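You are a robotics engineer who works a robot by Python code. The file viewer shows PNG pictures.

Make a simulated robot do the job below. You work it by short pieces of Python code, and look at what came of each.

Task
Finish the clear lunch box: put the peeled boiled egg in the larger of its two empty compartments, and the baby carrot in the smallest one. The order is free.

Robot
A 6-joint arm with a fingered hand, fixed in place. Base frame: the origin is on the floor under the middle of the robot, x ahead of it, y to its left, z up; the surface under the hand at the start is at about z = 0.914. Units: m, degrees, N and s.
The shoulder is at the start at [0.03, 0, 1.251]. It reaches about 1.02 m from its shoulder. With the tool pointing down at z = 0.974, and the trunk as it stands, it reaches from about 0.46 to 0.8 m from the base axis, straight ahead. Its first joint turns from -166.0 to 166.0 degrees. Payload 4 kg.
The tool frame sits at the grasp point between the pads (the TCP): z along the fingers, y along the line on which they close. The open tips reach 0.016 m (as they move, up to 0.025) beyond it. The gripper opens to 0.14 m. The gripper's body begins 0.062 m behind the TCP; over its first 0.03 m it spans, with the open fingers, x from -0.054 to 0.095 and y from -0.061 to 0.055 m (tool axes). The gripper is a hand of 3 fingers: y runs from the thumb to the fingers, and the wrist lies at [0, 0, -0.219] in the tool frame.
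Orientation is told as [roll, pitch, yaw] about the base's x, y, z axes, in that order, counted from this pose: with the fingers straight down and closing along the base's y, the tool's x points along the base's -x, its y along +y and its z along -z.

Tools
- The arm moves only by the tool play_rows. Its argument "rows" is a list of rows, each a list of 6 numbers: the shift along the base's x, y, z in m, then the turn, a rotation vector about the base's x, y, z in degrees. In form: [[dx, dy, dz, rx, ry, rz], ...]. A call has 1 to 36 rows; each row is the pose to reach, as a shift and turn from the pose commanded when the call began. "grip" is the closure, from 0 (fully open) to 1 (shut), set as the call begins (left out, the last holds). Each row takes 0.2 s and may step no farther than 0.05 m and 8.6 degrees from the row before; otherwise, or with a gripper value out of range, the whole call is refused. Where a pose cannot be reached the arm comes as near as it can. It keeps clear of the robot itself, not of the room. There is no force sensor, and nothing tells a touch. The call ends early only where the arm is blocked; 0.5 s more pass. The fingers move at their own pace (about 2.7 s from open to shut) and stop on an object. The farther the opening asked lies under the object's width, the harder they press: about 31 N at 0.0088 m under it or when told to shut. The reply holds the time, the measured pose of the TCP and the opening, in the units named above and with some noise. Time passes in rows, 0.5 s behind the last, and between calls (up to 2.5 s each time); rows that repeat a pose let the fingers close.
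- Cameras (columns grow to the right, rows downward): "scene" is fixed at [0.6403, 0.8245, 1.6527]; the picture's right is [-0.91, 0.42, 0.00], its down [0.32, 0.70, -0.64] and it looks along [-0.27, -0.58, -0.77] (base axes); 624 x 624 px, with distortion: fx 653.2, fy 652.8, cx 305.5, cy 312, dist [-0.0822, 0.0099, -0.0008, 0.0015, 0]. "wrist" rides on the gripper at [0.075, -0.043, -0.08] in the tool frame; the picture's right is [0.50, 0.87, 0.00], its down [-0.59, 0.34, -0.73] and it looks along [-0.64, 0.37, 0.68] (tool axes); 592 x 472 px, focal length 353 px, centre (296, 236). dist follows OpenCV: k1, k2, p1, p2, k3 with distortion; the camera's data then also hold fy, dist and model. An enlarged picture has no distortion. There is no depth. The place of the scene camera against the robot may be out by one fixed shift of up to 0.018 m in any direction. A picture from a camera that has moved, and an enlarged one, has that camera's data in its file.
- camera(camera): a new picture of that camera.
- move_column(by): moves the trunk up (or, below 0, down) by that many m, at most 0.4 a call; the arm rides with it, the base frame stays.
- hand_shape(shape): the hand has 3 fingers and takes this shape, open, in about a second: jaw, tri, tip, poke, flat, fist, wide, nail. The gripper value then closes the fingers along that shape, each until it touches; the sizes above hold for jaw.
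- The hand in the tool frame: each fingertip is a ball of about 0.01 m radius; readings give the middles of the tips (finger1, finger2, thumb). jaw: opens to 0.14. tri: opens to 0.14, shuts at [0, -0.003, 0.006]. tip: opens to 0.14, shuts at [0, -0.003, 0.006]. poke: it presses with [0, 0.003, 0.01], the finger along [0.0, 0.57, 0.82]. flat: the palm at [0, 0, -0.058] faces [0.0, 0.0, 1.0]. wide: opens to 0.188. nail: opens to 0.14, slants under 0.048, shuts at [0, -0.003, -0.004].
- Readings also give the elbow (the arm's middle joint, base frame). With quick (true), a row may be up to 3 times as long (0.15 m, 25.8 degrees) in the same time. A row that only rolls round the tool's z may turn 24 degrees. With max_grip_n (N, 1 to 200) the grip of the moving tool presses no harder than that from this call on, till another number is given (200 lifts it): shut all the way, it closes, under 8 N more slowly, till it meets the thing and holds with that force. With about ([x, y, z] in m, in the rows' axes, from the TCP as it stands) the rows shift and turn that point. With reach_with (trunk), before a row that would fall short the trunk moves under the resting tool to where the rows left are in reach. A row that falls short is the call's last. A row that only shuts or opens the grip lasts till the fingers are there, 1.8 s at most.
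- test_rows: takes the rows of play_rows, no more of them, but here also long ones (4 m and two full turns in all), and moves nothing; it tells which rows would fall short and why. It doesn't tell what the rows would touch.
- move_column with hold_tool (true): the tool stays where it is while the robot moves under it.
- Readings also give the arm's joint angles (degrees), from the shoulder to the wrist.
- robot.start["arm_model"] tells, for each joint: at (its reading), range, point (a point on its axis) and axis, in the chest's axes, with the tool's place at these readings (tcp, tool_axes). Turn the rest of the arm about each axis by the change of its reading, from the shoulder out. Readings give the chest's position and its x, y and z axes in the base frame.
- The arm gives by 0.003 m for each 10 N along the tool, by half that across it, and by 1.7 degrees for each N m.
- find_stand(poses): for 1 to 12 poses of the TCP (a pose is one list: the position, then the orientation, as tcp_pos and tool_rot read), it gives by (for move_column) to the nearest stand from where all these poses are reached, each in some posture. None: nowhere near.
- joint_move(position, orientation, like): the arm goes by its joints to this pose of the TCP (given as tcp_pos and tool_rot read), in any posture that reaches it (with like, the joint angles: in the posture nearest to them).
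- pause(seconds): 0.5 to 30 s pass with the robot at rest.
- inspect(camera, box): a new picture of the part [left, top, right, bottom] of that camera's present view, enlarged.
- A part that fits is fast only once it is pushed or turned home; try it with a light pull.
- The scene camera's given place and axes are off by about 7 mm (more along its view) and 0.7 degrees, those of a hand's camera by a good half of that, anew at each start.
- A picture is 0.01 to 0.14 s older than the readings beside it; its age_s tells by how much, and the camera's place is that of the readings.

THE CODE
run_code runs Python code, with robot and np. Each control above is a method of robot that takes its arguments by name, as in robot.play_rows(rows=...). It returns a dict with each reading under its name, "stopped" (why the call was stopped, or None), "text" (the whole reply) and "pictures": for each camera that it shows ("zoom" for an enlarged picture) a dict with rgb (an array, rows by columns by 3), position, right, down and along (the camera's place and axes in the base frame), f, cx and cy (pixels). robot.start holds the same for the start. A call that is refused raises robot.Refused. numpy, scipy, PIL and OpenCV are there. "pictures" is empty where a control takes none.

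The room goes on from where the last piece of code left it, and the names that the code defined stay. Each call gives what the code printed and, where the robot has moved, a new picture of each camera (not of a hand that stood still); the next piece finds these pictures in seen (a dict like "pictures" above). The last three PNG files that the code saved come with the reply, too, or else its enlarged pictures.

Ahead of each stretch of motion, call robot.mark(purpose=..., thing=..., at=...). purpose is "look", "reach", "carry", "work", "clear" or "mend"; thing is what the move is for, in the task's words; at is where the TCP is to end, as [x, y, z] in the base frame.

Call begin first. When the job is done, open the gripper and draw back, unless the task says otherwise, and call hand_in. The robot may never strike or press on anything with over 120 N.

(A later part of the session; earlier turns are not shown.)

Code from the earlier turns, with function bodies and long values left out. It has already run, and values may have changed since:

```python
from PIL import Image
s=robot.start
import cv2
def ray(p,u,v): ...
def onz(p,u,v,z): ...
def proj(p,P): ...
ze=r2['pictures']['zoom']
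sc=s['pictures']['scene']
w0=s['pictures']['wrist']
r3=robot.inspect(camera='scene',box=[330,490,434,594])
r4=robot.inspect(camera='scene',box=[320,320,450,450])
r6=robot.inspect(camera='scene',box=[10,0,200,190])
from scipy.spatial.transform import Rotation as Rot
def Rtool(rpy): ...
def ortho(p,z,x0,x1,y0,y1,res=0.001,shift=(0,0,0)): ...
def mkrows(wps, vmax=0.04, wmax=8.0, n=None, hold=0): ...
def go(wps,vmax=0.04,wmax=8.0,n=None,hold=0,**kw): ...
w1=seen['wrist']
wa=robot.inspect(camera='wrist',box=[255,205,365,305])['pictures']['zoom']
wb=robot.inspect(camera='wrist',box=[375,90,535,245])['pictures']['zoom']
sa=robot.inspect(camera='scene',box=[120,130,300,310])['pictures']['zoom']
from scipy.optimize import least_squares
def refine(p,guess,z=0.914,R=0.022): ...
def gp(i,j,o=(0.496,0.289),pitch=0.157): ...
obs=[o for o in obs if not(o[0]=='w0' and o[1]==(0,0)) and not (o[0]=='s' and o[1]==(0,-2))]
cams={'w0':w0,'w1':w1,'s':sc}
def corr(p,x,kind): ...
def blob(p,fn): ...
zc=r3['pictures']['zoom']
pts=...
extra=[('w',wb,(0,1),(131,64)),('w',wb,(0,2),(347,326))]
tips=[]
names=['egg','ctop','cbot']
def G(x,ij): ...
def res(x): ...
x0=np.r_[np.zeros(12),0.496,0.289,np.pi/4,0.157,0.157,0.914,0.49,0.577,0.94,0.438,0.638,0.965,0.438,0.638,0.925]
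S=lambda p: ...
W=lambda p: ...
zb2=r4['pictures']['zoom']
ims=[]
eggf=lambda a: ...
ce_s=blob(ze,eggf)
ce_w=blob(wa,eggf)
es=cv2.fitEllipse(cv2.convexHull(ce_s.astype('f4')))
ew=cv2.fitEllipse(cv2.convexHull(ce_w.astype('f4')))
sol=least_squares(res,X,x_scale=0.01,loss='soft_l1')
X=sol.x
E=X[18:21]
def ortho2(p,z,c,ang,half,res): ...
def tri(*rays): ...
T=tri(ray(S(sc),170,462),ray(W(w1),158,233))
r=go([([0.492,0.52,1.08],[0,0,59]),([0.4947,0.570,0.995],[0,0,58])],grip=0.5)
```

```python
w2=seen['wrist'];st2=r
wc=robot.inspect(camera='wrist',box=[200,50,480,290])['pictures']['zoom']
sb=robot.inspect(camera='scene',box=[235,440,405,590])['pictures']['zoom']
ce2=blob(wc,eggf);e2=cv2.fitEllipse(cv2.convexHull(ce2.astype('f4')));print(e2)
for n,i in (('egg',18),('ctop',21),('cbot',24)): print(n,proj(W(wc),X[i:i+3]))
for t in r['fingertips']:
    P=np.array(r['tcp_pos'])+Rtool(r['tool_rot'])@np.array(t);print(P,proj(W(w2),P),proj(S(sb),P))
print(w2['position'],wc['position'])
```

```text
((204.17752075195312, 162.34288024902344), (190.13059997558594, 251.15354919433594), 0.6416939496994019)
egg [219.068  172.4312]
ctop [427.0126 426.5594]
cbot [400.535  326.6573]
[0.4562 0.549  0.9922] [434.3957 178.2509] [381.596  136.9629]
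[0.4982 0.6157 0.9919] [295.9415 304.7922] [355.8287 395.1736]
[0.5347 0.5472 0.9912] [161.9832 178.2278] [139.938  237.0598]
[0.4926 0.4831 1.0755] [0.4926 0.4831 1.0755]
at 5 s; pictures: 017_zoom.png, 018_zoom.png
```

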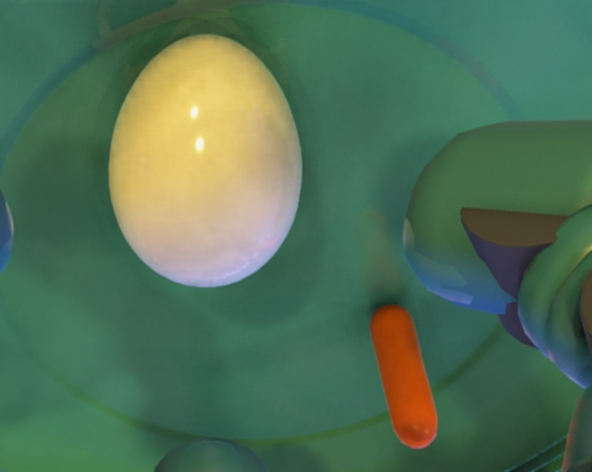

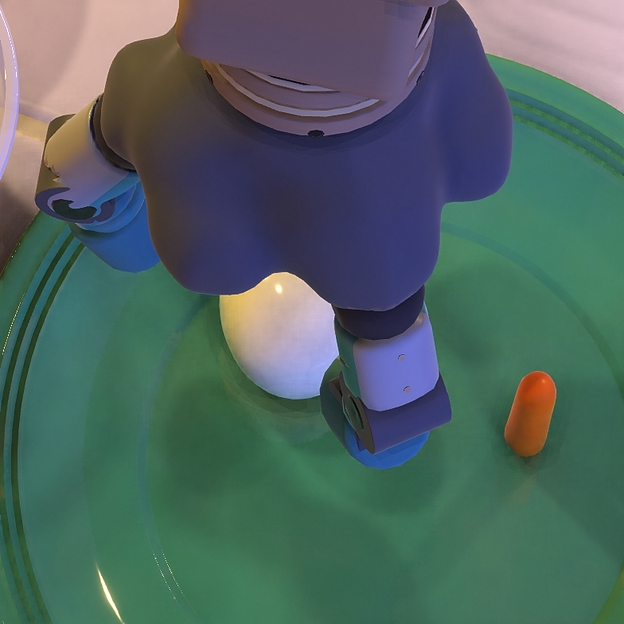

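```python
pts['egg'].append(('w',wc,(205,164)));pts['ctop'].append(('w',wc,(415,425)));pts['cbot'].append(('w',wc,(392,326)))
def shifted(p,d):
    q=dict(p);q['position']=p['position']+d;return q
def res2(x):
    e=[x[0:3]/0.012,x[3:6]/np.radians(0.6),x[6:9]/0.002,x[9:12]/np.radians(0.3),[(x[17]-0.913)/0.002],[(x[15]-x[16])/0.001],x[27:]/0.0008]
    def C(k,p):
        if k=='s': return corr(p,x,'s')
        i=0 if p is w0 else (2 if p is wc else 1)
        return shifted(corr(p,x,'w'),x[27+3*i:30+3*i])
    for n,ij,uv in obs: e.append((proj(C(n[0],cams[n]),G(x,ij))-uv)/0.8)
    for k,p,ij,uv in extra: e.append((proj(C(k,p),G(x,ij))-uv)/2.5)
    for p,P,uv in tips: e.append((proj(corr(p,x,'s'),P)-uv)/12)
    for i,n in enumerate(names):
        for k,p,uv in pts[n]: e.append((proj(C(k,p),x[18+3*i:21+3*i])-uv)/3)
    return np.concatenate(e)
sol=least_squares(res2,np.r_[X[:27],np.zeros(9)],x_scale=0.01,loss='soft_l1');X=sol.x
print(X[:3],np.degrees(X[3:6]),X[6:9],np.degrees(X[9:12]),X[12:18]);print(X[18:].reshape(-1,3));print(np.round(res2(X),1))
E=X[18:21]
Image.fromarray(np.hstack([ortho2(S(ze),E[2],E,0,0.05,0.0002),ortho2(shifted(W(wc),X[33:36]),E[2],E,0,0.05,0.0002)])).save('o2.png')
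Image.fromarray(np.hstack([ortho2(S(zb2),0.961,(0.3276,0.4474),-45,0.08,0.0002),ortho2(shifted(W(wb),X[30:33]),0.961,(0.3276,0.4474),-45,0.08,0.0002)])).save('o.png')
```

```text
[ 0.0005 -0.005   0.0093] [-0.6345  0.9448 -0.0835] [ 0.0004 -0.0001  0.0023] [ 0.1104 -0.3705  0.0523] [0.4984 0.2867 0.7845 0.1556 0.1554 0.9127]
[[ 0.4968  0.5661  0.939 ]
 [ 0.4457  0.6266  0.9644]
 [ 0.4455  0.627   0.9274]
 [ 0.0001  0.0001 -0.    ]
 [ 0.0005 -0.0001 -0.0002]
 [-0.0005  0.0002  0.0001]]
[ 0.  -0.4  0.8 -1.1  1.6 -0.1  0.2 -0.   1.1  0.4 -1.2  0.2 -0.1  0.2
  0.1  0.1 -0.   0.7 -0.1 -0.3 -0.6  0.2  0.1 -0.2 -0.2  0.5  0.1 -0.2
 -0.2  0.1  0.5  0.1  0.1 -0.3 -0.9  0.3  0.2  0.1 -0.3 -0.6 -0.2  0.2
  0.5  0.1  0.5  0.6 -0.2 -0.4 -0.2  0.   0.  -0.1 -0.5 -0.2  0.5  0.3
 -0.1 -0.5  0.8  0.2  0.7 -0.   0.2  0.4  0.4 -0.6 -0.1  0.2 -0.6  0.2
  0.7 -0.1  0.1 -0.3  0.2  0.4 -0.2  0.4 -0.1 -0.6  0.2 -0.1 -0.4]
at 5 s; pictures: o2.png, o.png
```

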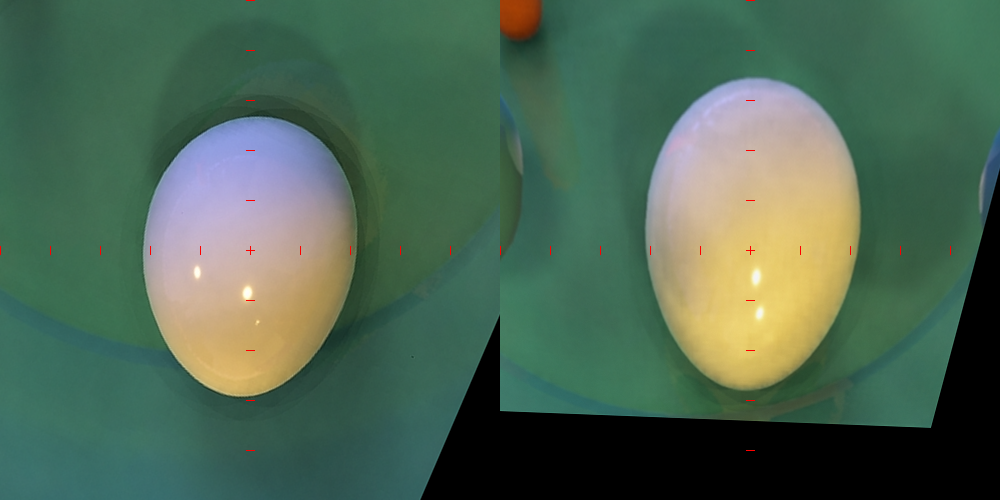

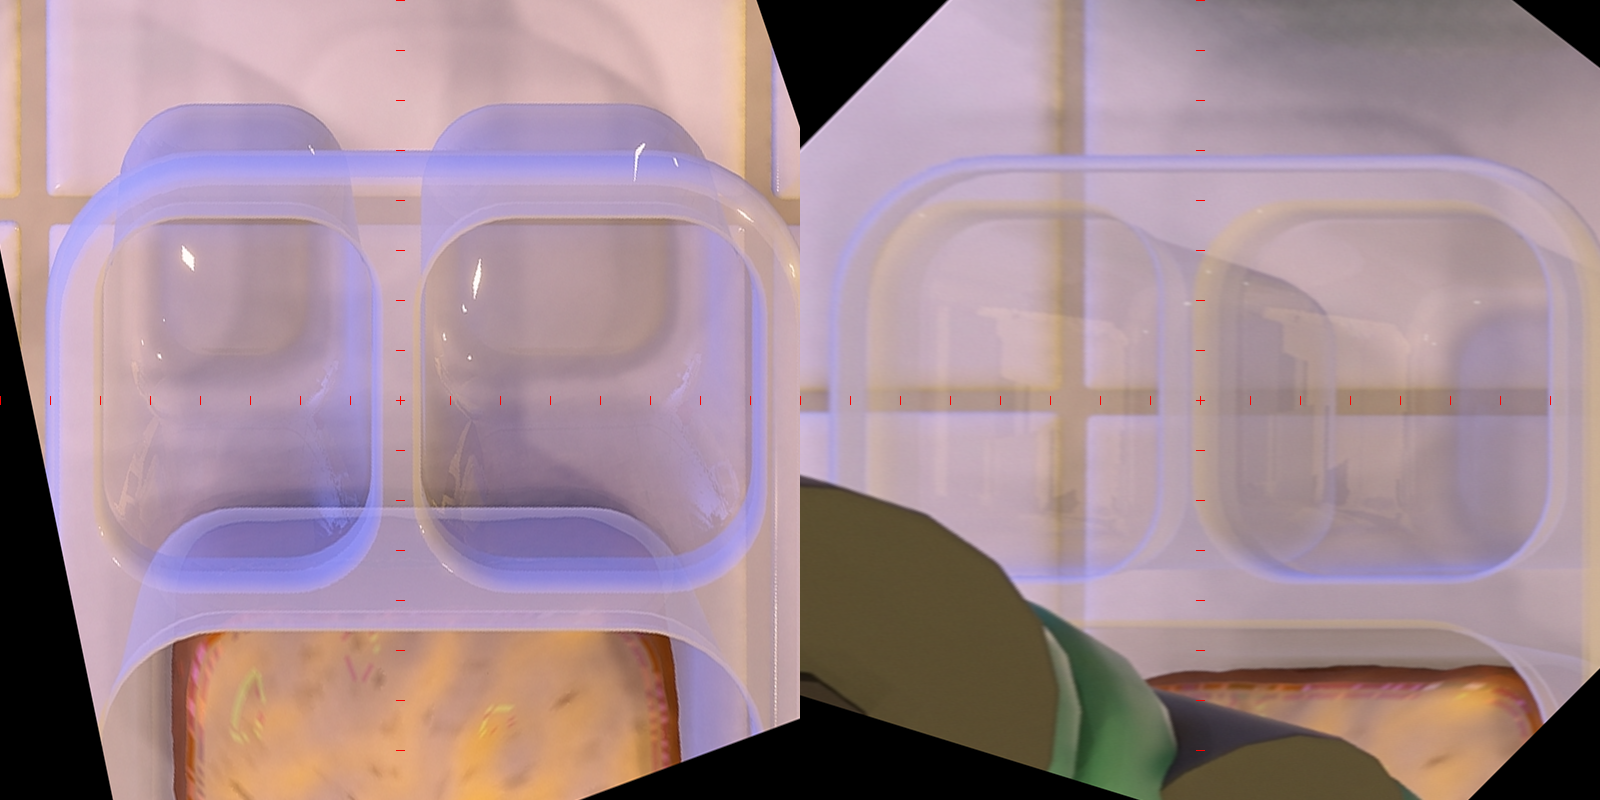

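```python
r=go([([0.4962,0.5688,0.951],[0,0,58])],n=4)
r=robot.play_rows(rows=[[0]*6],grip=1,max_grip_n=4);print(r['text'])
```

```text
4 rows; cmd [ 0.4962  0.5688  0.951   0.      0.     58.    ]
time_s: 6.7
tcp_pos: [0.4952, 0.5676, 0.9527]
tool_rot: [-0.2, 0.0, 58.0]
width: 0.07
shape: jaw
fingertips: [[0.0396, 0.0226, 0.0044], [-0.0392, 0.0223, 0.0047], [-0.0005, -0.0449, 0.0057]]
joint angles: [-50.8, 73.9, 0.0, 122.2, -0.2, 90.0, -97.2]
elbow: [0.2498, 0.2726, 1.353]
joints allow a turn about the tool's z of: [270.0, -70.0]
trunk travel left (down, up): [-0.25, 0.34]
chest position: [-0.0009, 0.0012, 1.2507]
chest axes: [[1.0, 0.0, -0.0002], [0.0, 1.0, -0.0003], [0.0002, 0.0003, 1.0]]
time_s: 8.4
tcp_pos: [0.4953, 0.5675, 0.9532]
tool_rot: [-0.2, 0.0, 58.0]
width: 0.0307
shape: jaw
fingertips: [[0.0258, 0.0147, 0.006], [-0.0256, 0.015, 0.006], [0.0, -0.0259, 0.007]]
joint angles: [-50.8, 73.9, 0.0, 122.2, -0.2, 90.0, -97.2]
elbow: [0.2533, 0.2726, 1.3533]
joints allow a turn about the tool's z of: [270.0, -70.0]
trunk travel left (down, up): [-0.25, 0.34]
chest position: [-0.0009, 0.0011, 1.2507]
chest axes: [[1.0, 0.0, -0.0002], [0.0, 1.0, -0.0002], [0.0002, 0.0002, 1.0]]
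at 8 s; pictures: scene, wrist
```

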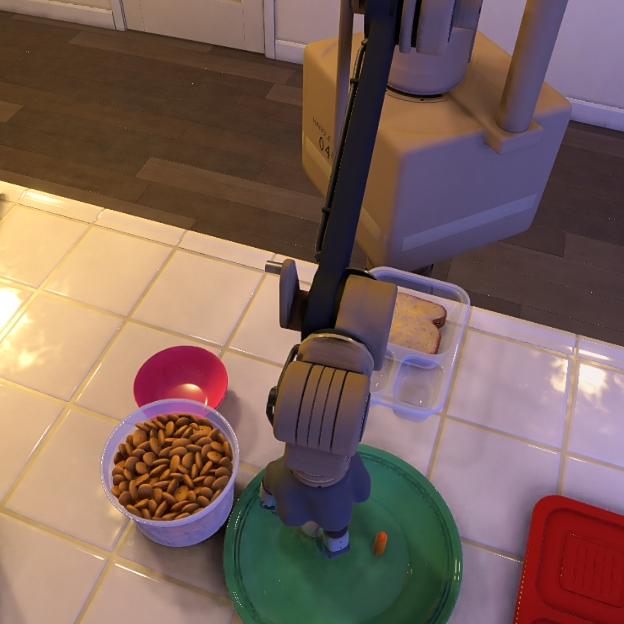

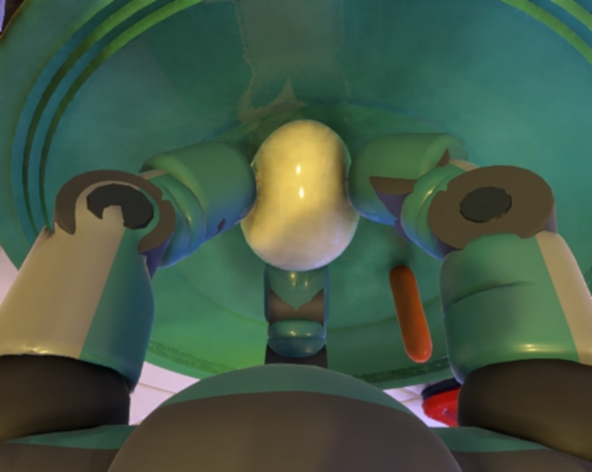

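```python
w3=seen['wrist']
za=robot.inspect(camera='wrist',box=[200,100,400,300])['pictures']['zoom']
robot.mark(purpose='carry',thing='peeled boiled egg',at=[0.354,0.423,0.979])
r=go([([0.4962,0.5688,0.975],[0,0,58])],n=4)
zb_=robot.inspect(camera='wrist',box=[200,100,400,300])['pictures']['zoom']
```

```text
4 rows; cmd [ 0.4962  0.5688  0.975   0.      0.     58.    ]
time_s: 9.6
tcp_pos: [0.4955, 0.5685, 0.9763]
tool_rot: [-0.2, 0.0, 58.0]
width: 0.0233
shape: jaw
fingertips: [[0.0236, 0.0122, 0.006], [-0.0224, 0.0132, 0.0056], [-0.0003, -0.0218, 0.0061]]
joint angles: [-50.8, 71.5, 0.0, 120.4, -0.2, 90.0, -97.2]
elbow: [0.2467, 0.266, 1.3655]
joints allow a turn about the tool's z of: [270.0, -70.0]
trunk travel left (down, up): [-0.25, 0.34]
chest position: [-0.0009, 0.0012, 1.2507]
chest axes: [[1.0, 0.0, -0.0003], [0.0, 1.0, -0.0003], [0.0003, 0.0003, 1.0]]
at 10 s; pictures: scene, wrist, 022_zoom.png, 024_zoom.png
```

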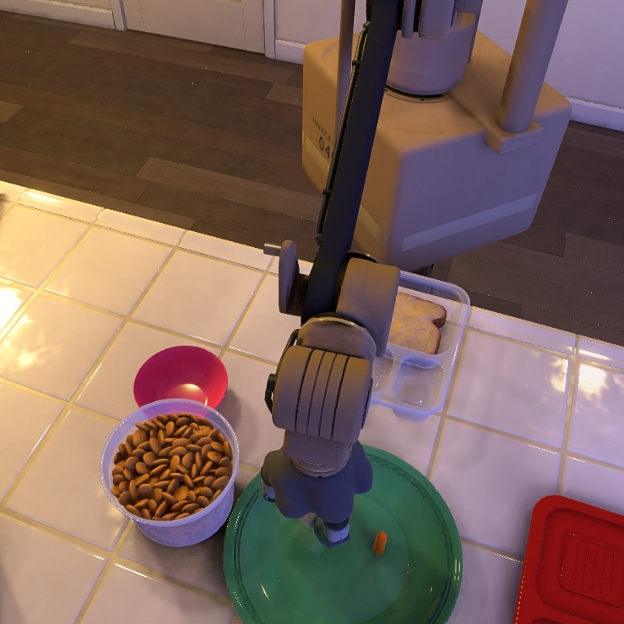

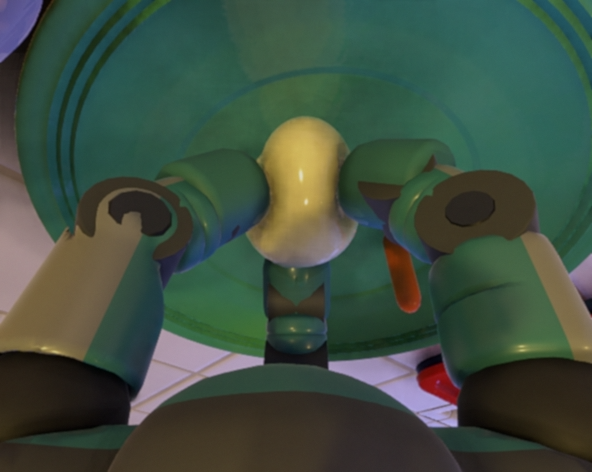

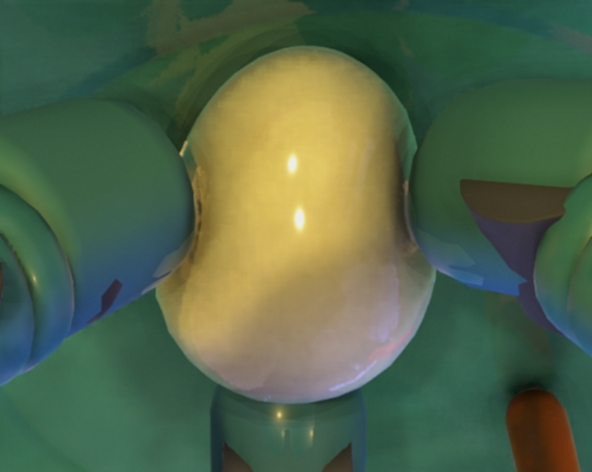

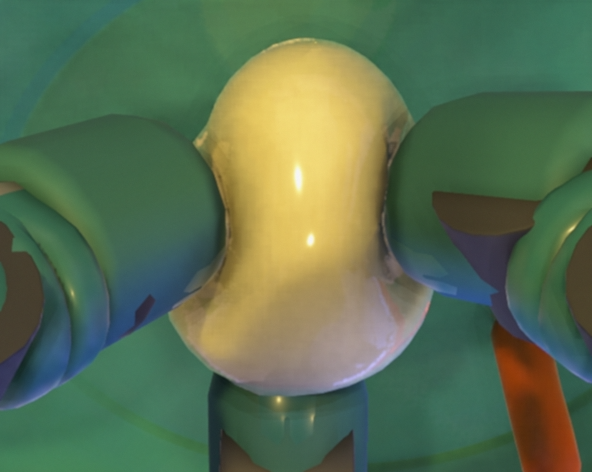

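```python
robot.mark(purpose='mend',thing='peeled boiled egg',at=[0.4962,0.5688,0.975])
r=robot.play_rows(rows=[[0]*6],grip=0.745);print(r['text'])
zb_=robot.inspect(camera='wrist',box=[200,100,400,300])['pictures']['zoom']
```

```text
time_s: 10.5
tcp_pos: [0.4955, 0.5685, 0.9763]
tool_rot: [-0.2, 0.0, 58.0]
width: 0.0382
shape: jaw
fingertips: [[0.0247, 0.0141, 0.005], [-0.0254, 0.0136, 0.0042], [-0.0003, -0.0294, 0.0049]]
joint angles: [-50.8, 71.5, 0.0, 120.4, -0.2, 90.0, -97.2]
elbow: [0.2467, 0.266, 1.3655]
joints allow a turn about the tool's z of: [270.0, -70.0]
trunk travel left (down, up): [-0.25, 0.34]
chest position: [-0.0009, 0.0012, 1.2507]
chest axes: [[1.0, 0.0, -0.0003], [0.0, 1.0, -0.0003], [0.0003, 0.0003, 1.0]]
at 11 s; pictures: scene, wrist, 027_zoom.png
```

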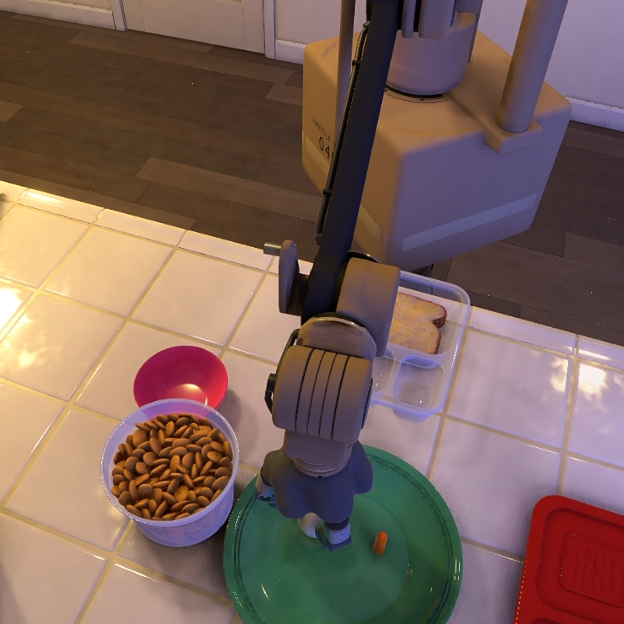

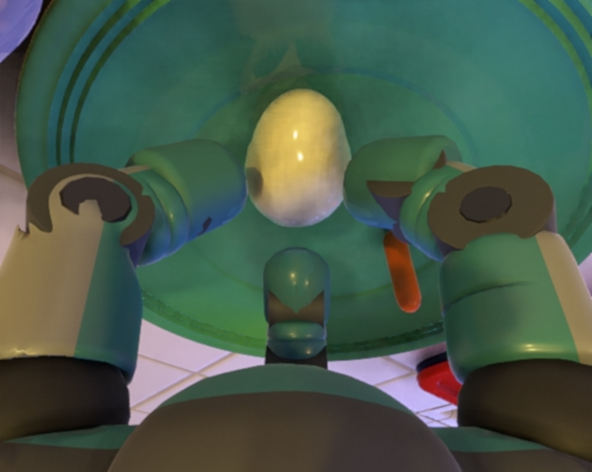

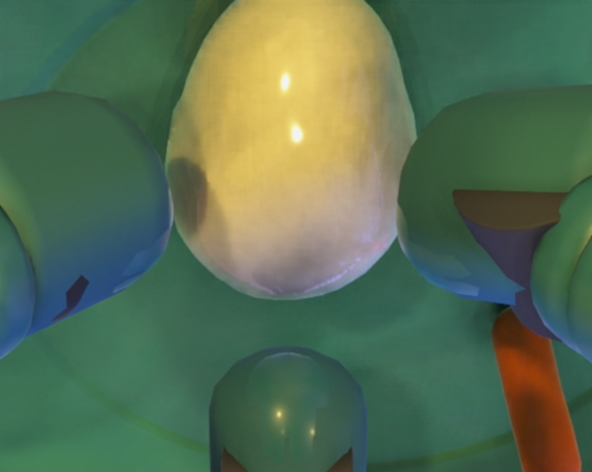

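```python
rr=robot.inspect(camera='wrist',box=[210,70,390,240]);wd=rr['pictures']['zoom'];print(rr['text'])
sd=robot.inspect(camera='scene',box=[270,480,374,584])['pictures']['zoom']
```

```text
2.78 times; it has an f, cx and cy of its own
at 11 s; pictures: 029_zoom.png, 030_zoom.png
```

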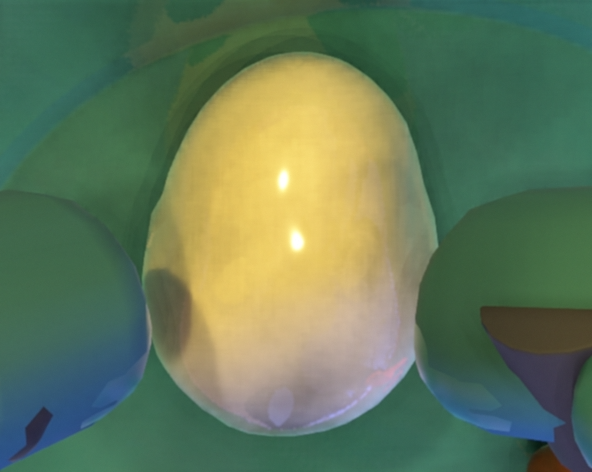

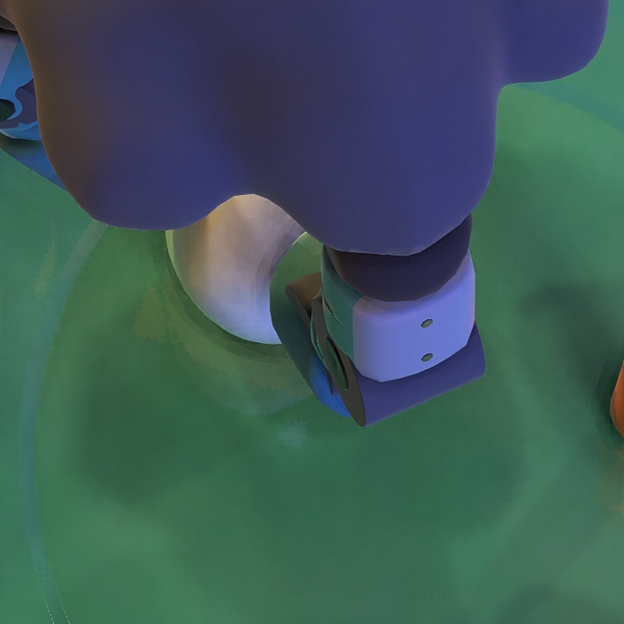

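```python
wd2=robot.inspect(camera='wrist',box=[210,70,390,240])['pictures']['zoom']
a=ortho2(shifted(W(wc),X[33:36]),E[2],E,0,0.05,0.0002);b=ortho2(W(wd2),E[2],E,0,0.05,0.0002);c=ortho2(S(sd),E[2],E,0,0.05,0.0002);d=ortho2(S(ze),E[2],E,0,0.05,0.0002)
Image.fromarray(np.vstack([np.hstack([a,b]),np.hstack([d,c])])).save('o2.png')
print(wd2['position'],wd['position'],robot.camera(camera='wrist')['text'])
```

```text
[0.4923 0.4825 1.0567] [0.4923 0.4825 1.0567] taken
at 11 s; pictures: o2.png
```

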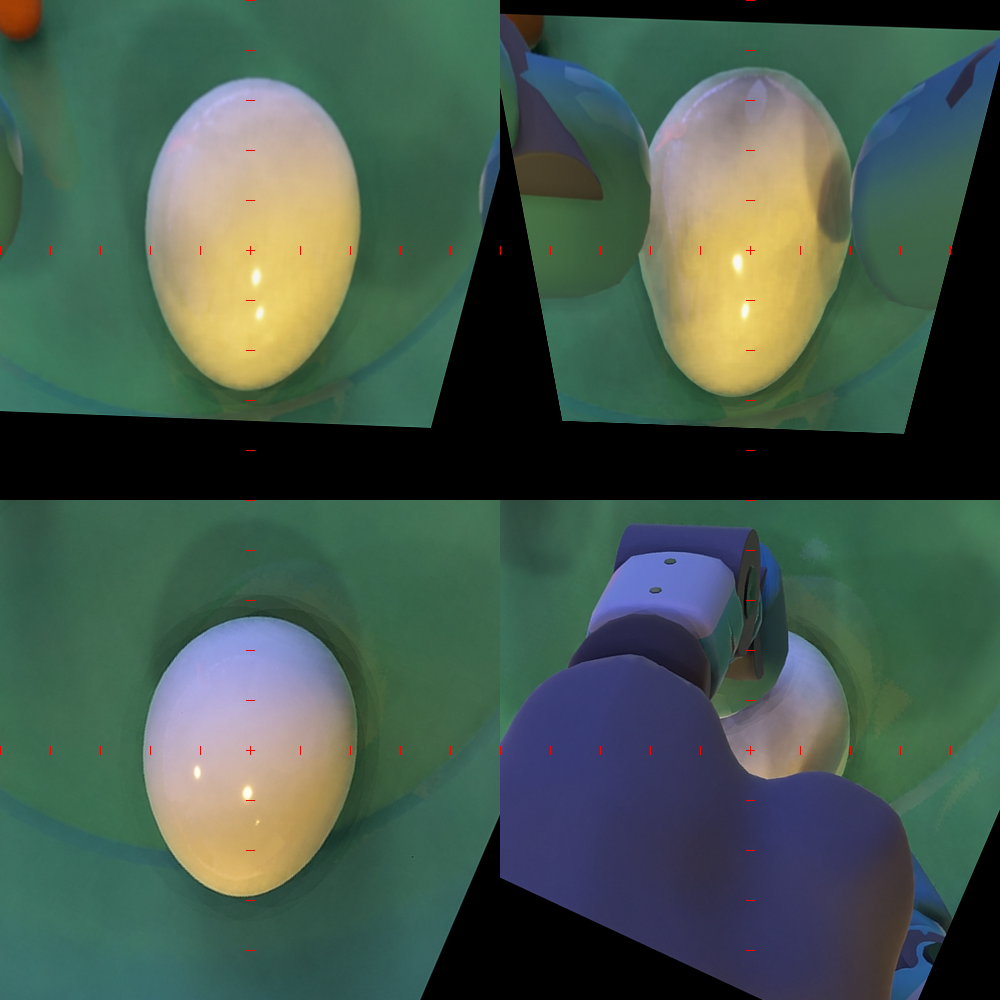

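```python
robot.mark(purpose='mend',thing='peeled boiled egg',at=[0.4955,0.5688,0.949])
r=go([([0.4958,0.5692,0.9475],[0,0,57])],n=4,grip=0.58)
r=robot.play_rows(rows=[[0]*6],grip=1,max_grip_n=2);print(r['text'])
za=robot.inspect(camera='wrist',box=[200,100,400,300])['pictures']['zoom']
```

```text
4 rows; cmd [ 0.4958  0.5692  0.9475  0.      0.     57.    ]
time_s: 11.9
tcp_pos: [0.495, 0.5692, 0.9477]
tool_rot: [-0.1, 0.0, 56.9]
width: 0.0602
shape: jaw
fingertips: [[0.0339, 0.0196, 0.005], [-0.0336, 0.0192, 0.0051], [-0.0006, -0.04, 0.0055]]
joint angles: [-50.8, 74.6, 0.0, 122.4, -0.2, 90.0, -96.2]
elbow: [0.2522, 0.2742, 1.3448]
joints allow a turn about the tool's z of: [260.0, -70.0]
trunk travel left (down, up): [-0.25, 0.34]
chest position: [-0.0009, 0.0012, 1.2507]
chest axes: [[1.0, 0.0, -0.0002], [0.0, 1.0, -0.0003], [0.0002, 0.0003, 1.0]]
time_s: 13.6
tcp_pos: [0.495, 0.5689, 0.9479]
tool_rot: [-0.1, 0.0, 56.9]
width: 0.0266
shape: jaw
fingertips: [[0.0239, 0.0142, 0.0068], [-0.0262, 0.0147, 0.0069], [0.0001, -0.0259, 0.0077]]
joint angles: [-50.8, 74.6, 0.0, 122.3, -0.2, 90.0, -96.2]
elbow: [0.2511, 0.2716, 1.3468]
joints allow a turn about the tool's z of: [260.0, -70.0]
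trunk travel left (down, up): [-0.25, 0.34]
chest position: [-0.001, 0.001, 1.2507]
chest axes: [[1.0, 0.0, -0.0001], [0.0, 1.0, -0.0002], [0.0001, 0.0002, 1.0]]
at 14 s; pictures: scene, wrist, 035_zoom.png
```

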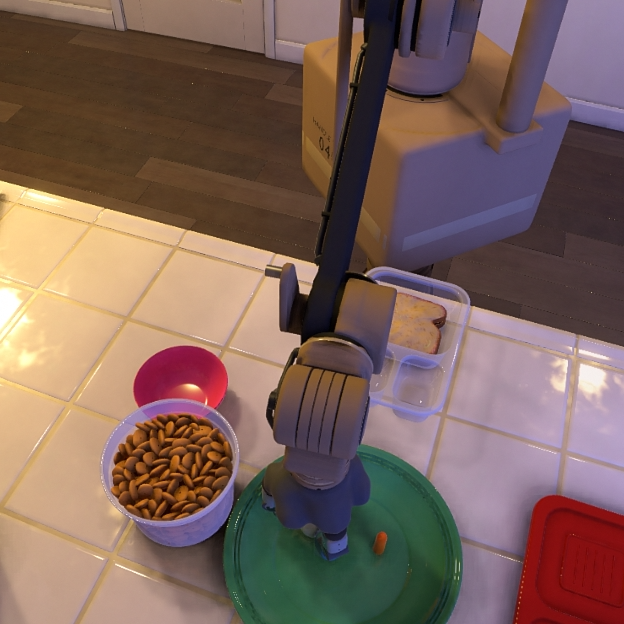

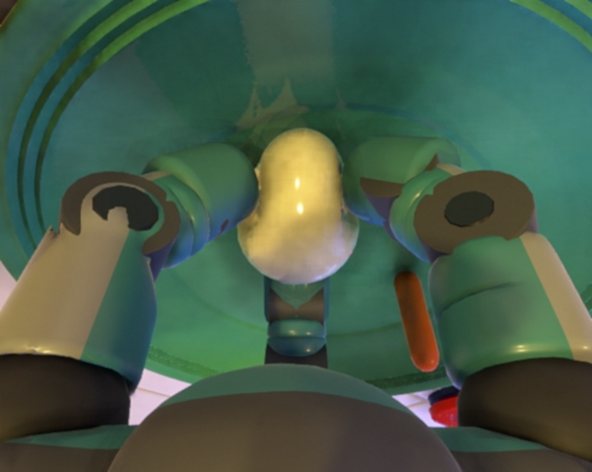

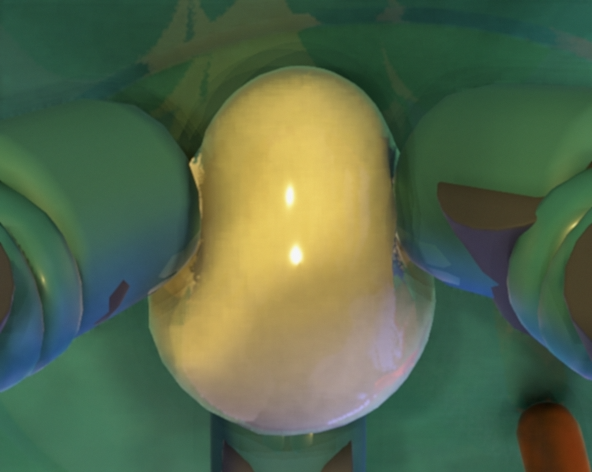

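```python
robot.mark(purpose='carry',thing='peeled boiled egg',at=[0.354,0.423,0.978])
r=go([([0.4958,0.5692,0.965],[0,0,57])],n=3)
zb_=robot.inspect(camera='wrist',box=[200,100,400,300])['pictures']['zoom']
```

```text
3 rows; cmd [ 0.4958  0.5692  0.965   0.      0.     57.    ]
time_s: 14.6
tcp_pos: [0.4956, 0.5688, 0.9655]
tool_rot: [-0.1, 0.1, 56.9]
width: 0.0251
shape: jaw
fingertips: [[0.0236, 0.0132, 0.007], [-0.0251, 0.0148, 0.0058], [0.0008, -0.0229, 0.0069]]
joint angles: [-50.8, 72.7, 0.0, 121.1, -0.2, 90.0, -96.2]
elbow: [0.2505, 0.2684, 1.3582]
joints allow a turn about the tool's z of: [260.0, -70.0]
trunk travel left (down, up): [-0.25, 0.34]
chest position: [-0.0009, 0.0012, 1.2507]
chest axes: [[1.0, 0.0, -0.0002], [0.0, 1.0, -0.0003], [0.0002, 0.0003, 1.0]]
at 15 s; pictures: scene, wrist, 038_zoom.png
```

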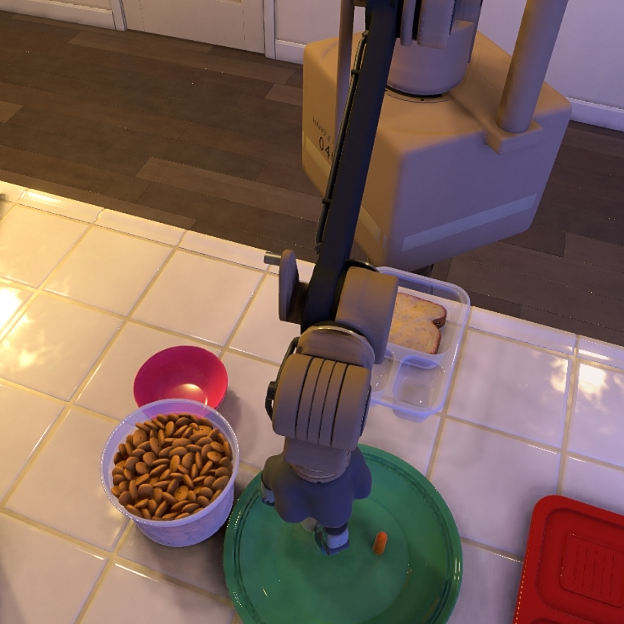

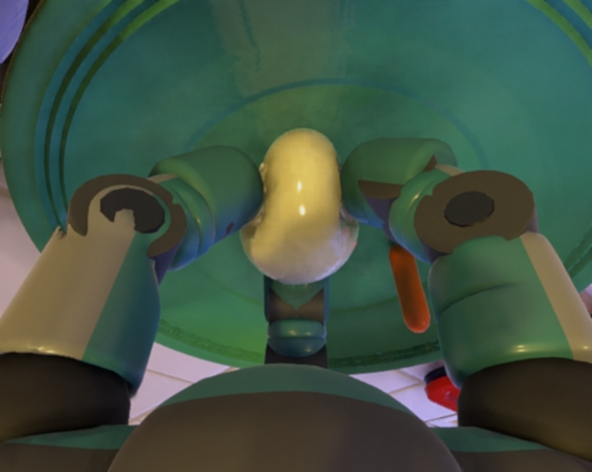

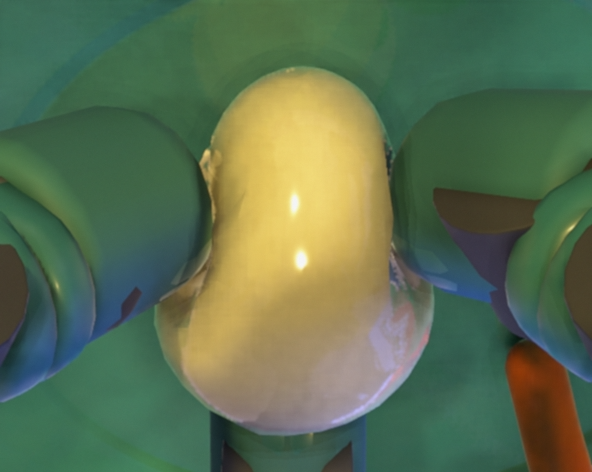

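```python
r=go([([0.475,0.548,1.0],[0,0,57]),([0.40,0.472,1.012],[0,0,57]),([0.3545,0.4245,1.0],[0,0,57])],vmax=0.028)
we=robot.inspect(camera='wrist',box=[150,0,450,300])['pictures']['zoom']
se=robot.inspect(camera='scene',box=[310,300,450,440])['pictures']['zoom']
```

```text
10 rows; cmd [ 0.3545  0.4245  1.      0.      0.     57.    ]
time_s: 17.1
tcp_pos: [0.3556, 0.4241, 1.002]
tool_rot: [-0.1, 0.0, 56.9]
width: 0.025
shape: jaw
fingertips: [[0.0236, 0.0132, 0.007], [-0.0251, 0.0148, 0.0058], [0.0008, -0.0229, 0.0069]]
joint angles: [-52.4, 45.2, 0.0, 148.5, -0.2, 89.9, -94.5]
elbow: [0.1875, 0.2045, 1.5075]
joints allow a turn about the tool's z of: [260.0, -70.0]
trunk travel left (down, up): [-0.25, 0.34]
chest position: [-0.001, 0.0011, 1.2507]
chest axes: [[1.0, 0.0, -0.0002], [0.0, 1.0, -0.0002], [0.0002, 0.0002, 1.0]]
at 17 s; pictures: scene, wrist, 041_zoom.png, 042_zoom.png
```

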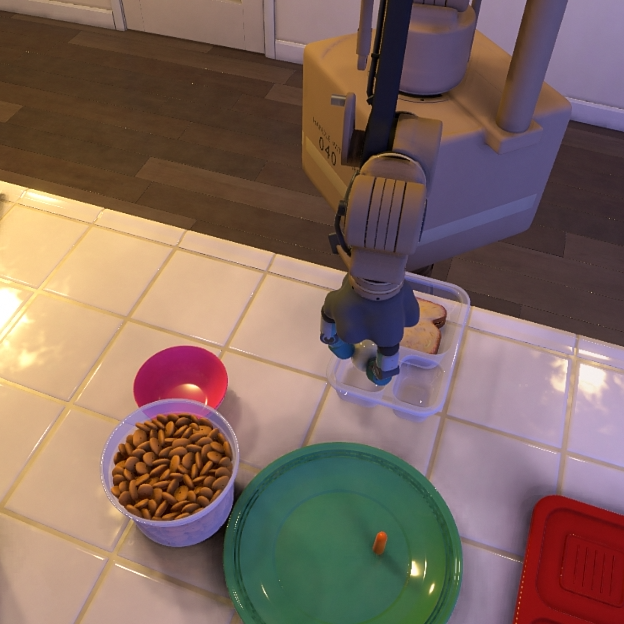

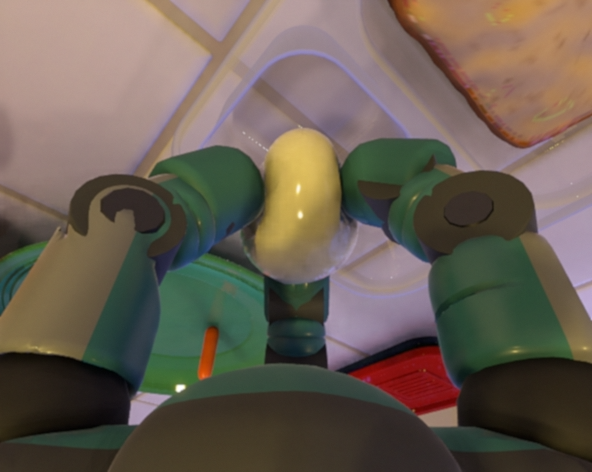

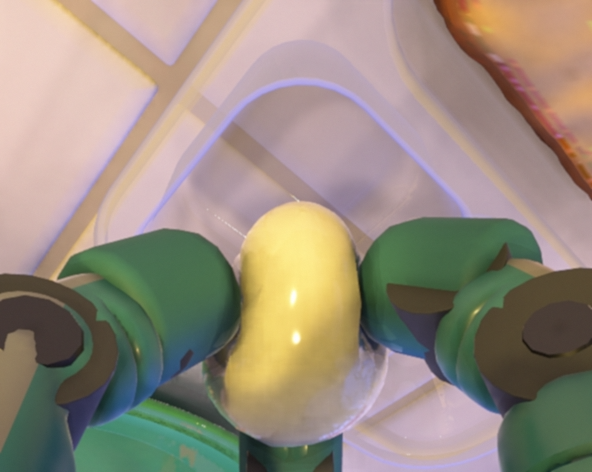

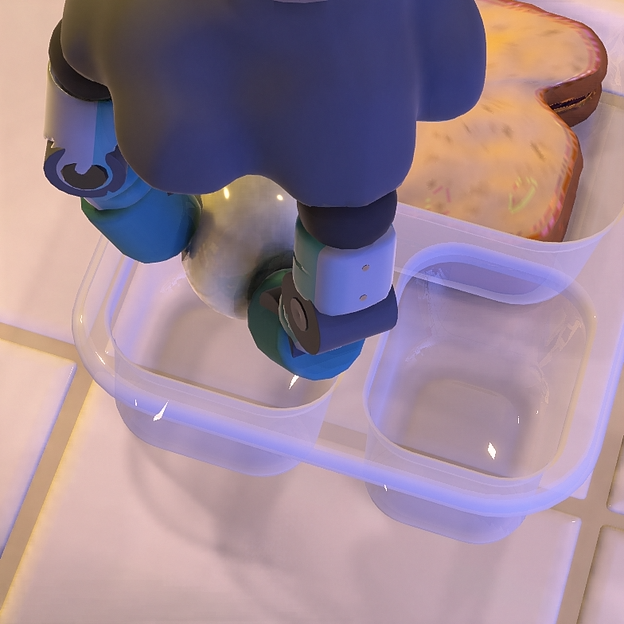

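```python
Lc=(0.3545,0.4219)
Image.fromarray(np.hstack([ortho2(S(zb2),0.961,Lc,-45,0.06,0.0002),ortho2(W(we),0.961,Lc,-45,0.06,0.0002),ortho2(shifted(W(wb),X[30:33]),0.961,Lc,-45,0.06,0.0002)])).save('o.png')
print('egg',tri(ray(W(we),299,322),ray(S(se),248,240)), r['tcp_pos'], we['position'])
print('cross',onz(W(we),170,80,0.9127),G(X,(0,1)))
```

```text
egg [0.3546 0.4209 0.9858] [0.3556, 0.4241, 1.002] [0.3511 0.3363 1.08  ]
cross [0.3889 0.394  0.9127] [0.3886 0.3967 0.9127]
at 17 s; pictures: o.png
```

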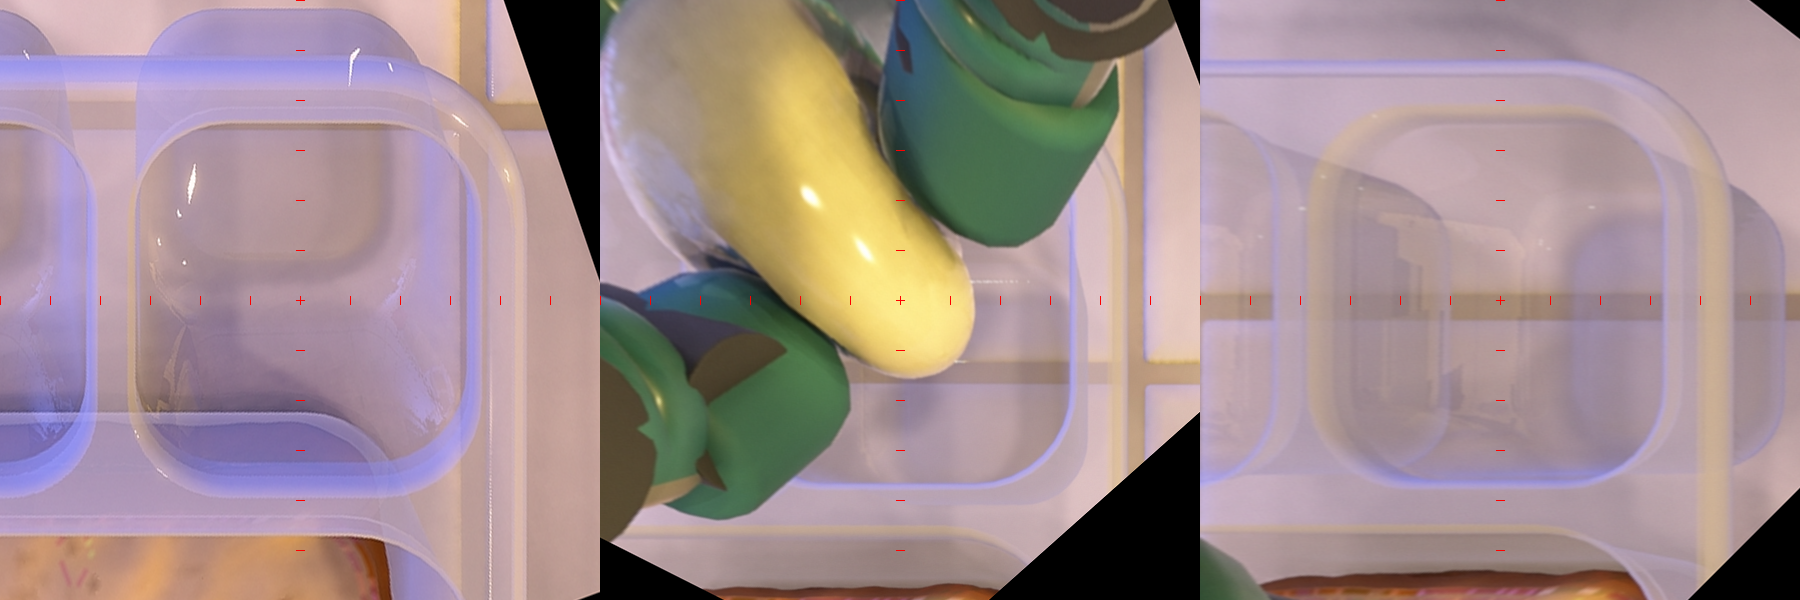

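```python
r=go([([0.3540,0.4250,0.976],[0,0,57])],n=4)
we=robot.inspect(camera='wrist',box=[120,20,480,320])['pictures']['zoom']
se=robot.inspect(camera='scene',box=[310,310,430,430])['pictures']['zoom']
```

```text
4 rows; cmd [ 0.354  0.425  0.976  0.     0.    57.   ]
time_s: 18.3
tcp_pos: [0.3525, 0.4256, 0.9773]
tool_rot: [-0.1, 0.0, 56.9]
width: 0.025
shape: jaw
fingertips: [[0.0236, 0.0132, 0.007], [-0.0251, 0.0148, 0.0058], [0.0008, -0.0229, 0.0069]]
joint angles: [-52.8, 48.6, 0.0, 151.5, -0.2, 90.0, -94.1]
elbow: [0.1949, 0.2174, 1.4915]
joints allow a turn about the tool's z of: [260.0, -70.0]
trunk travel left (down, up): [-0.25, 0.34]
chest position: [-0.0009, 0.0012, 1.2507]
chest axes: [[1.0, 0.0, -0.0002], [0.0, 1.0, -0.0003], [0.0002, 0.0003, 1.0]]
at 18 s; pictures: scene, wrist, 045_zoom.png, 046_zoom.png
```

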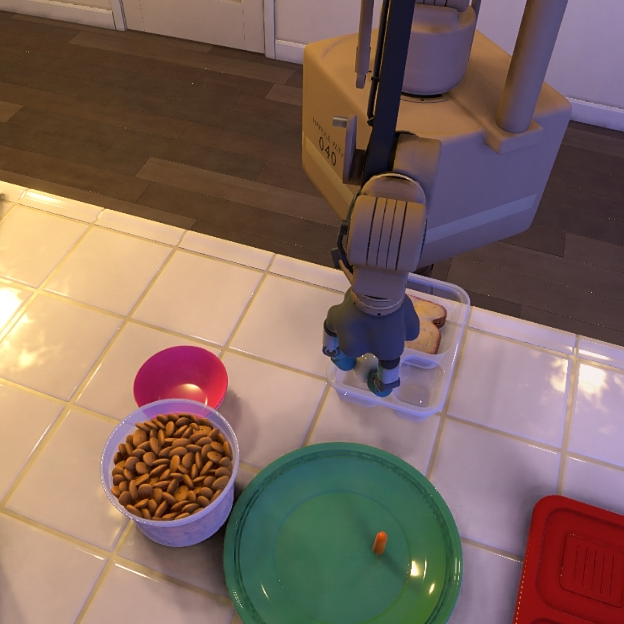

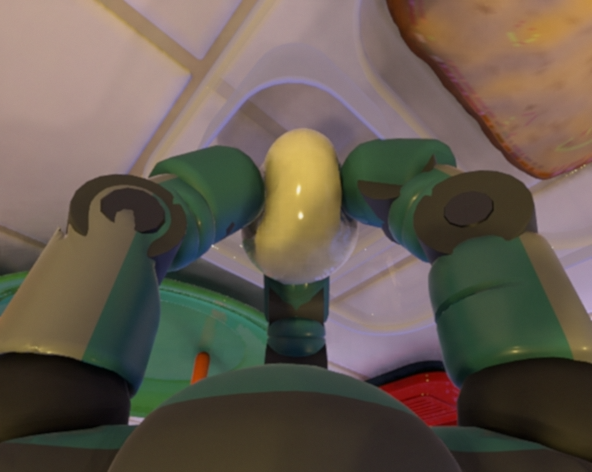

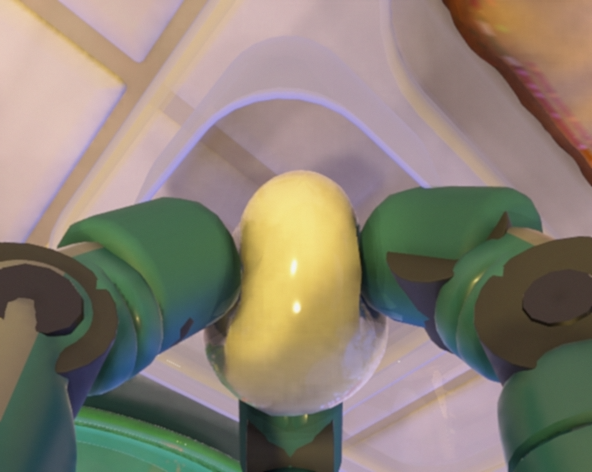

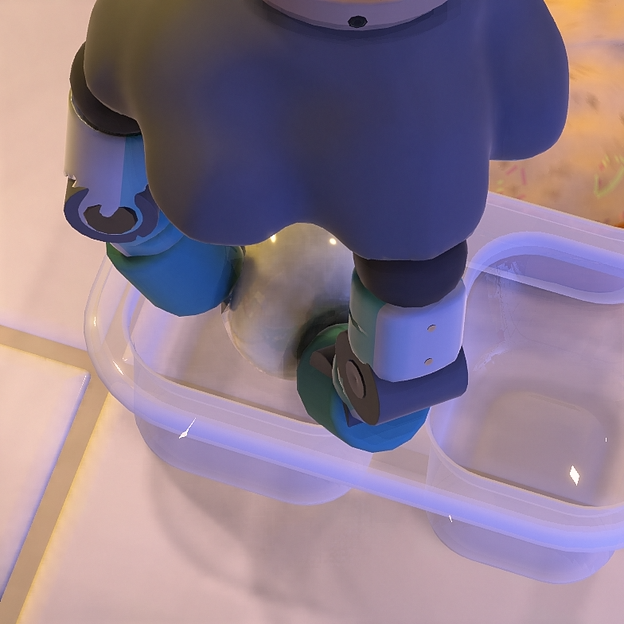

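```python
robot.mark(purpose='clear',thing='peeled boiled egg',at=[0.354,0.425,0.976])
r=robot.play_rows(rows=[[0]*6],grip=0.67);print(r['text'])
we=robot.inspect(camera='wrist',box=[120,20,480,320])['pictures']['zoom']
se=robot.inspect(camera='scene',box=[310,310,430,430])['pictures']['zoom']
```

```text
time_s: 19.6
tcp_pos: [0.352, 0.4256, 0.9778]
tool_rot: [-0.1, 0.0, 56.9]
width: 0.0473
shape: jaw
fingertips: [[0.0278, 0.0154, 0.0054], [-0.0275, 0.0163, 0.0047], [0.0003, -0.0325, 0.0055]]
joint angles: [-52.9, 48.5, 0.0, 151.4, -0.2, 90.0, -94.1]
elbow: [0.1957, 0.2169, 1.4915]
joints allow a turn about the tool's z of: [260.0, -70.0]
trunk travel left (down, up): [-0.25, 0.34]
chest position: [-0.0012, 0.0011, 1.2507]
chest axes: [[1.0, 0.0001, 0.0], [-0.0001, 1.0, -0.0002], [0.0, 0.0002, 1.0]]
at 20 s; pictures: scene, wrist, 049_zoom.png, 050_zoom.png
```

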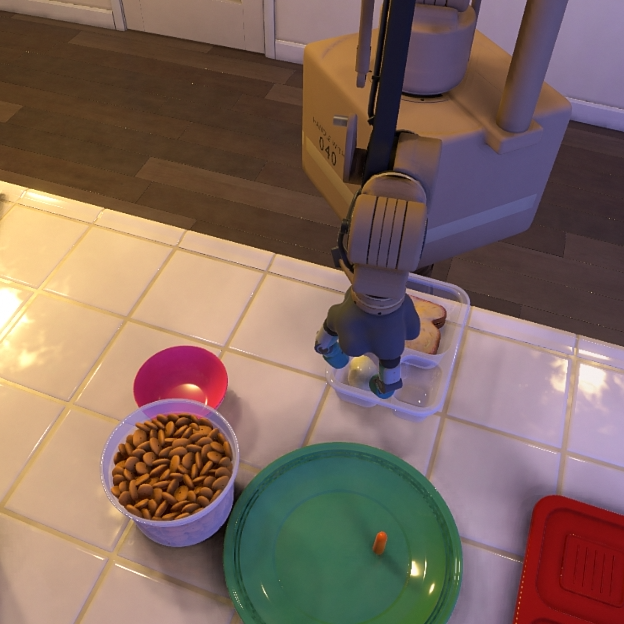

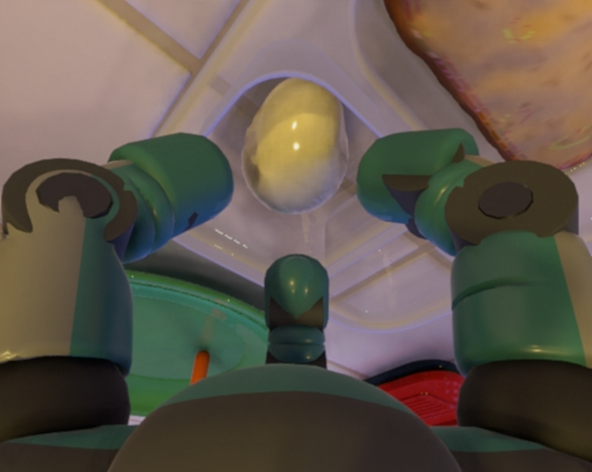

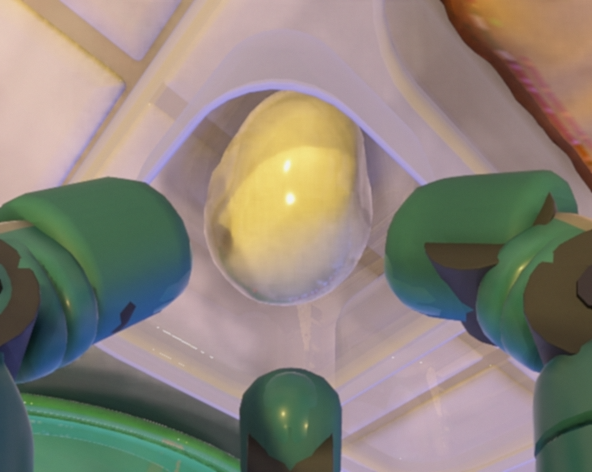

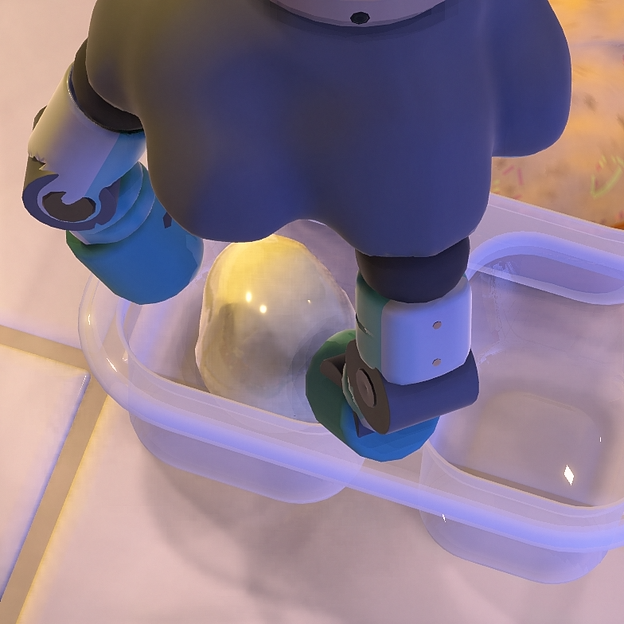

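```python
# finger link geometry from the wrist picture (tool frame)
cp=np.array([0.075,-0.043,-0.08]);d=np.array([-0.635,0.367,0.68])+(469-296)/352.8*np.array([0.5,0.866,0])+(208-236)/352.8*np.array([-0.588,0.34,-0.733])
n=np.array([0.5,-0.866,0]);t=(0.012-cp@n)/(d@n);K=cp+t*d;print('knuckle radial,z',K@np.array([.866,.5,0]),K[2])
robot.mark(purpose='reach',thing='baby carrot',at=[0.4456,0.6268,0.968])
r=go([([0.357,0.431,1.008],[0,0,58]),([0.405,0.535,1.025],[0,0,68]),([0.4440,0.6235,1.005],[0,0,75]),([0.4456,0.6268,0.967],[0,0,75])],vmax=0.035)
wf=robot.inspect(camera='wrist',box=[190,110,410,290])['pictures']['zoom']
sf=robot.inspect(camera='scene',box=[310,330,450,470])['pictures']['zoom']
```

```text
knuckle radial,z 0.04985829640801587 -0.024455869920992863
11 rows; cmd [ 0.4456  0.6268  0.967   0.      0.     75.    ]
time_s: 22.4
tcp_pos: [0.4446, 0.6294, 0.968]
tool_rot: [-0.1, -0.1, 74.8]
width: 0.0457
shape: jaw
fingertips: [[0.0286, 0.0173, 0.0061], [-0.0286, 0.0169, 0.0056], [-0.0005, -0.0333, 0.0054]]
joint angles: [-56.6, 75.7, 0.0, 117.0, -0.1, 89.9, -108.3]
elbow: [0.2247, 0.2965, 1.3393]
joints allow a turn about the tool's z of: [280.0, -60.0]
trunk travel left (down, up): [-0.25, 0.34]
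chest position: [-0.001, 0.0012, 1.2507]
chest axes: [[1.0, 0.0, -0.0002], [0.0, 1.0, -0.0003], [0.0002, 0.0003, 1.0]]
at 22 s; pictures: scene, wrist, 053_zoom.png, 054_zoom.png
```

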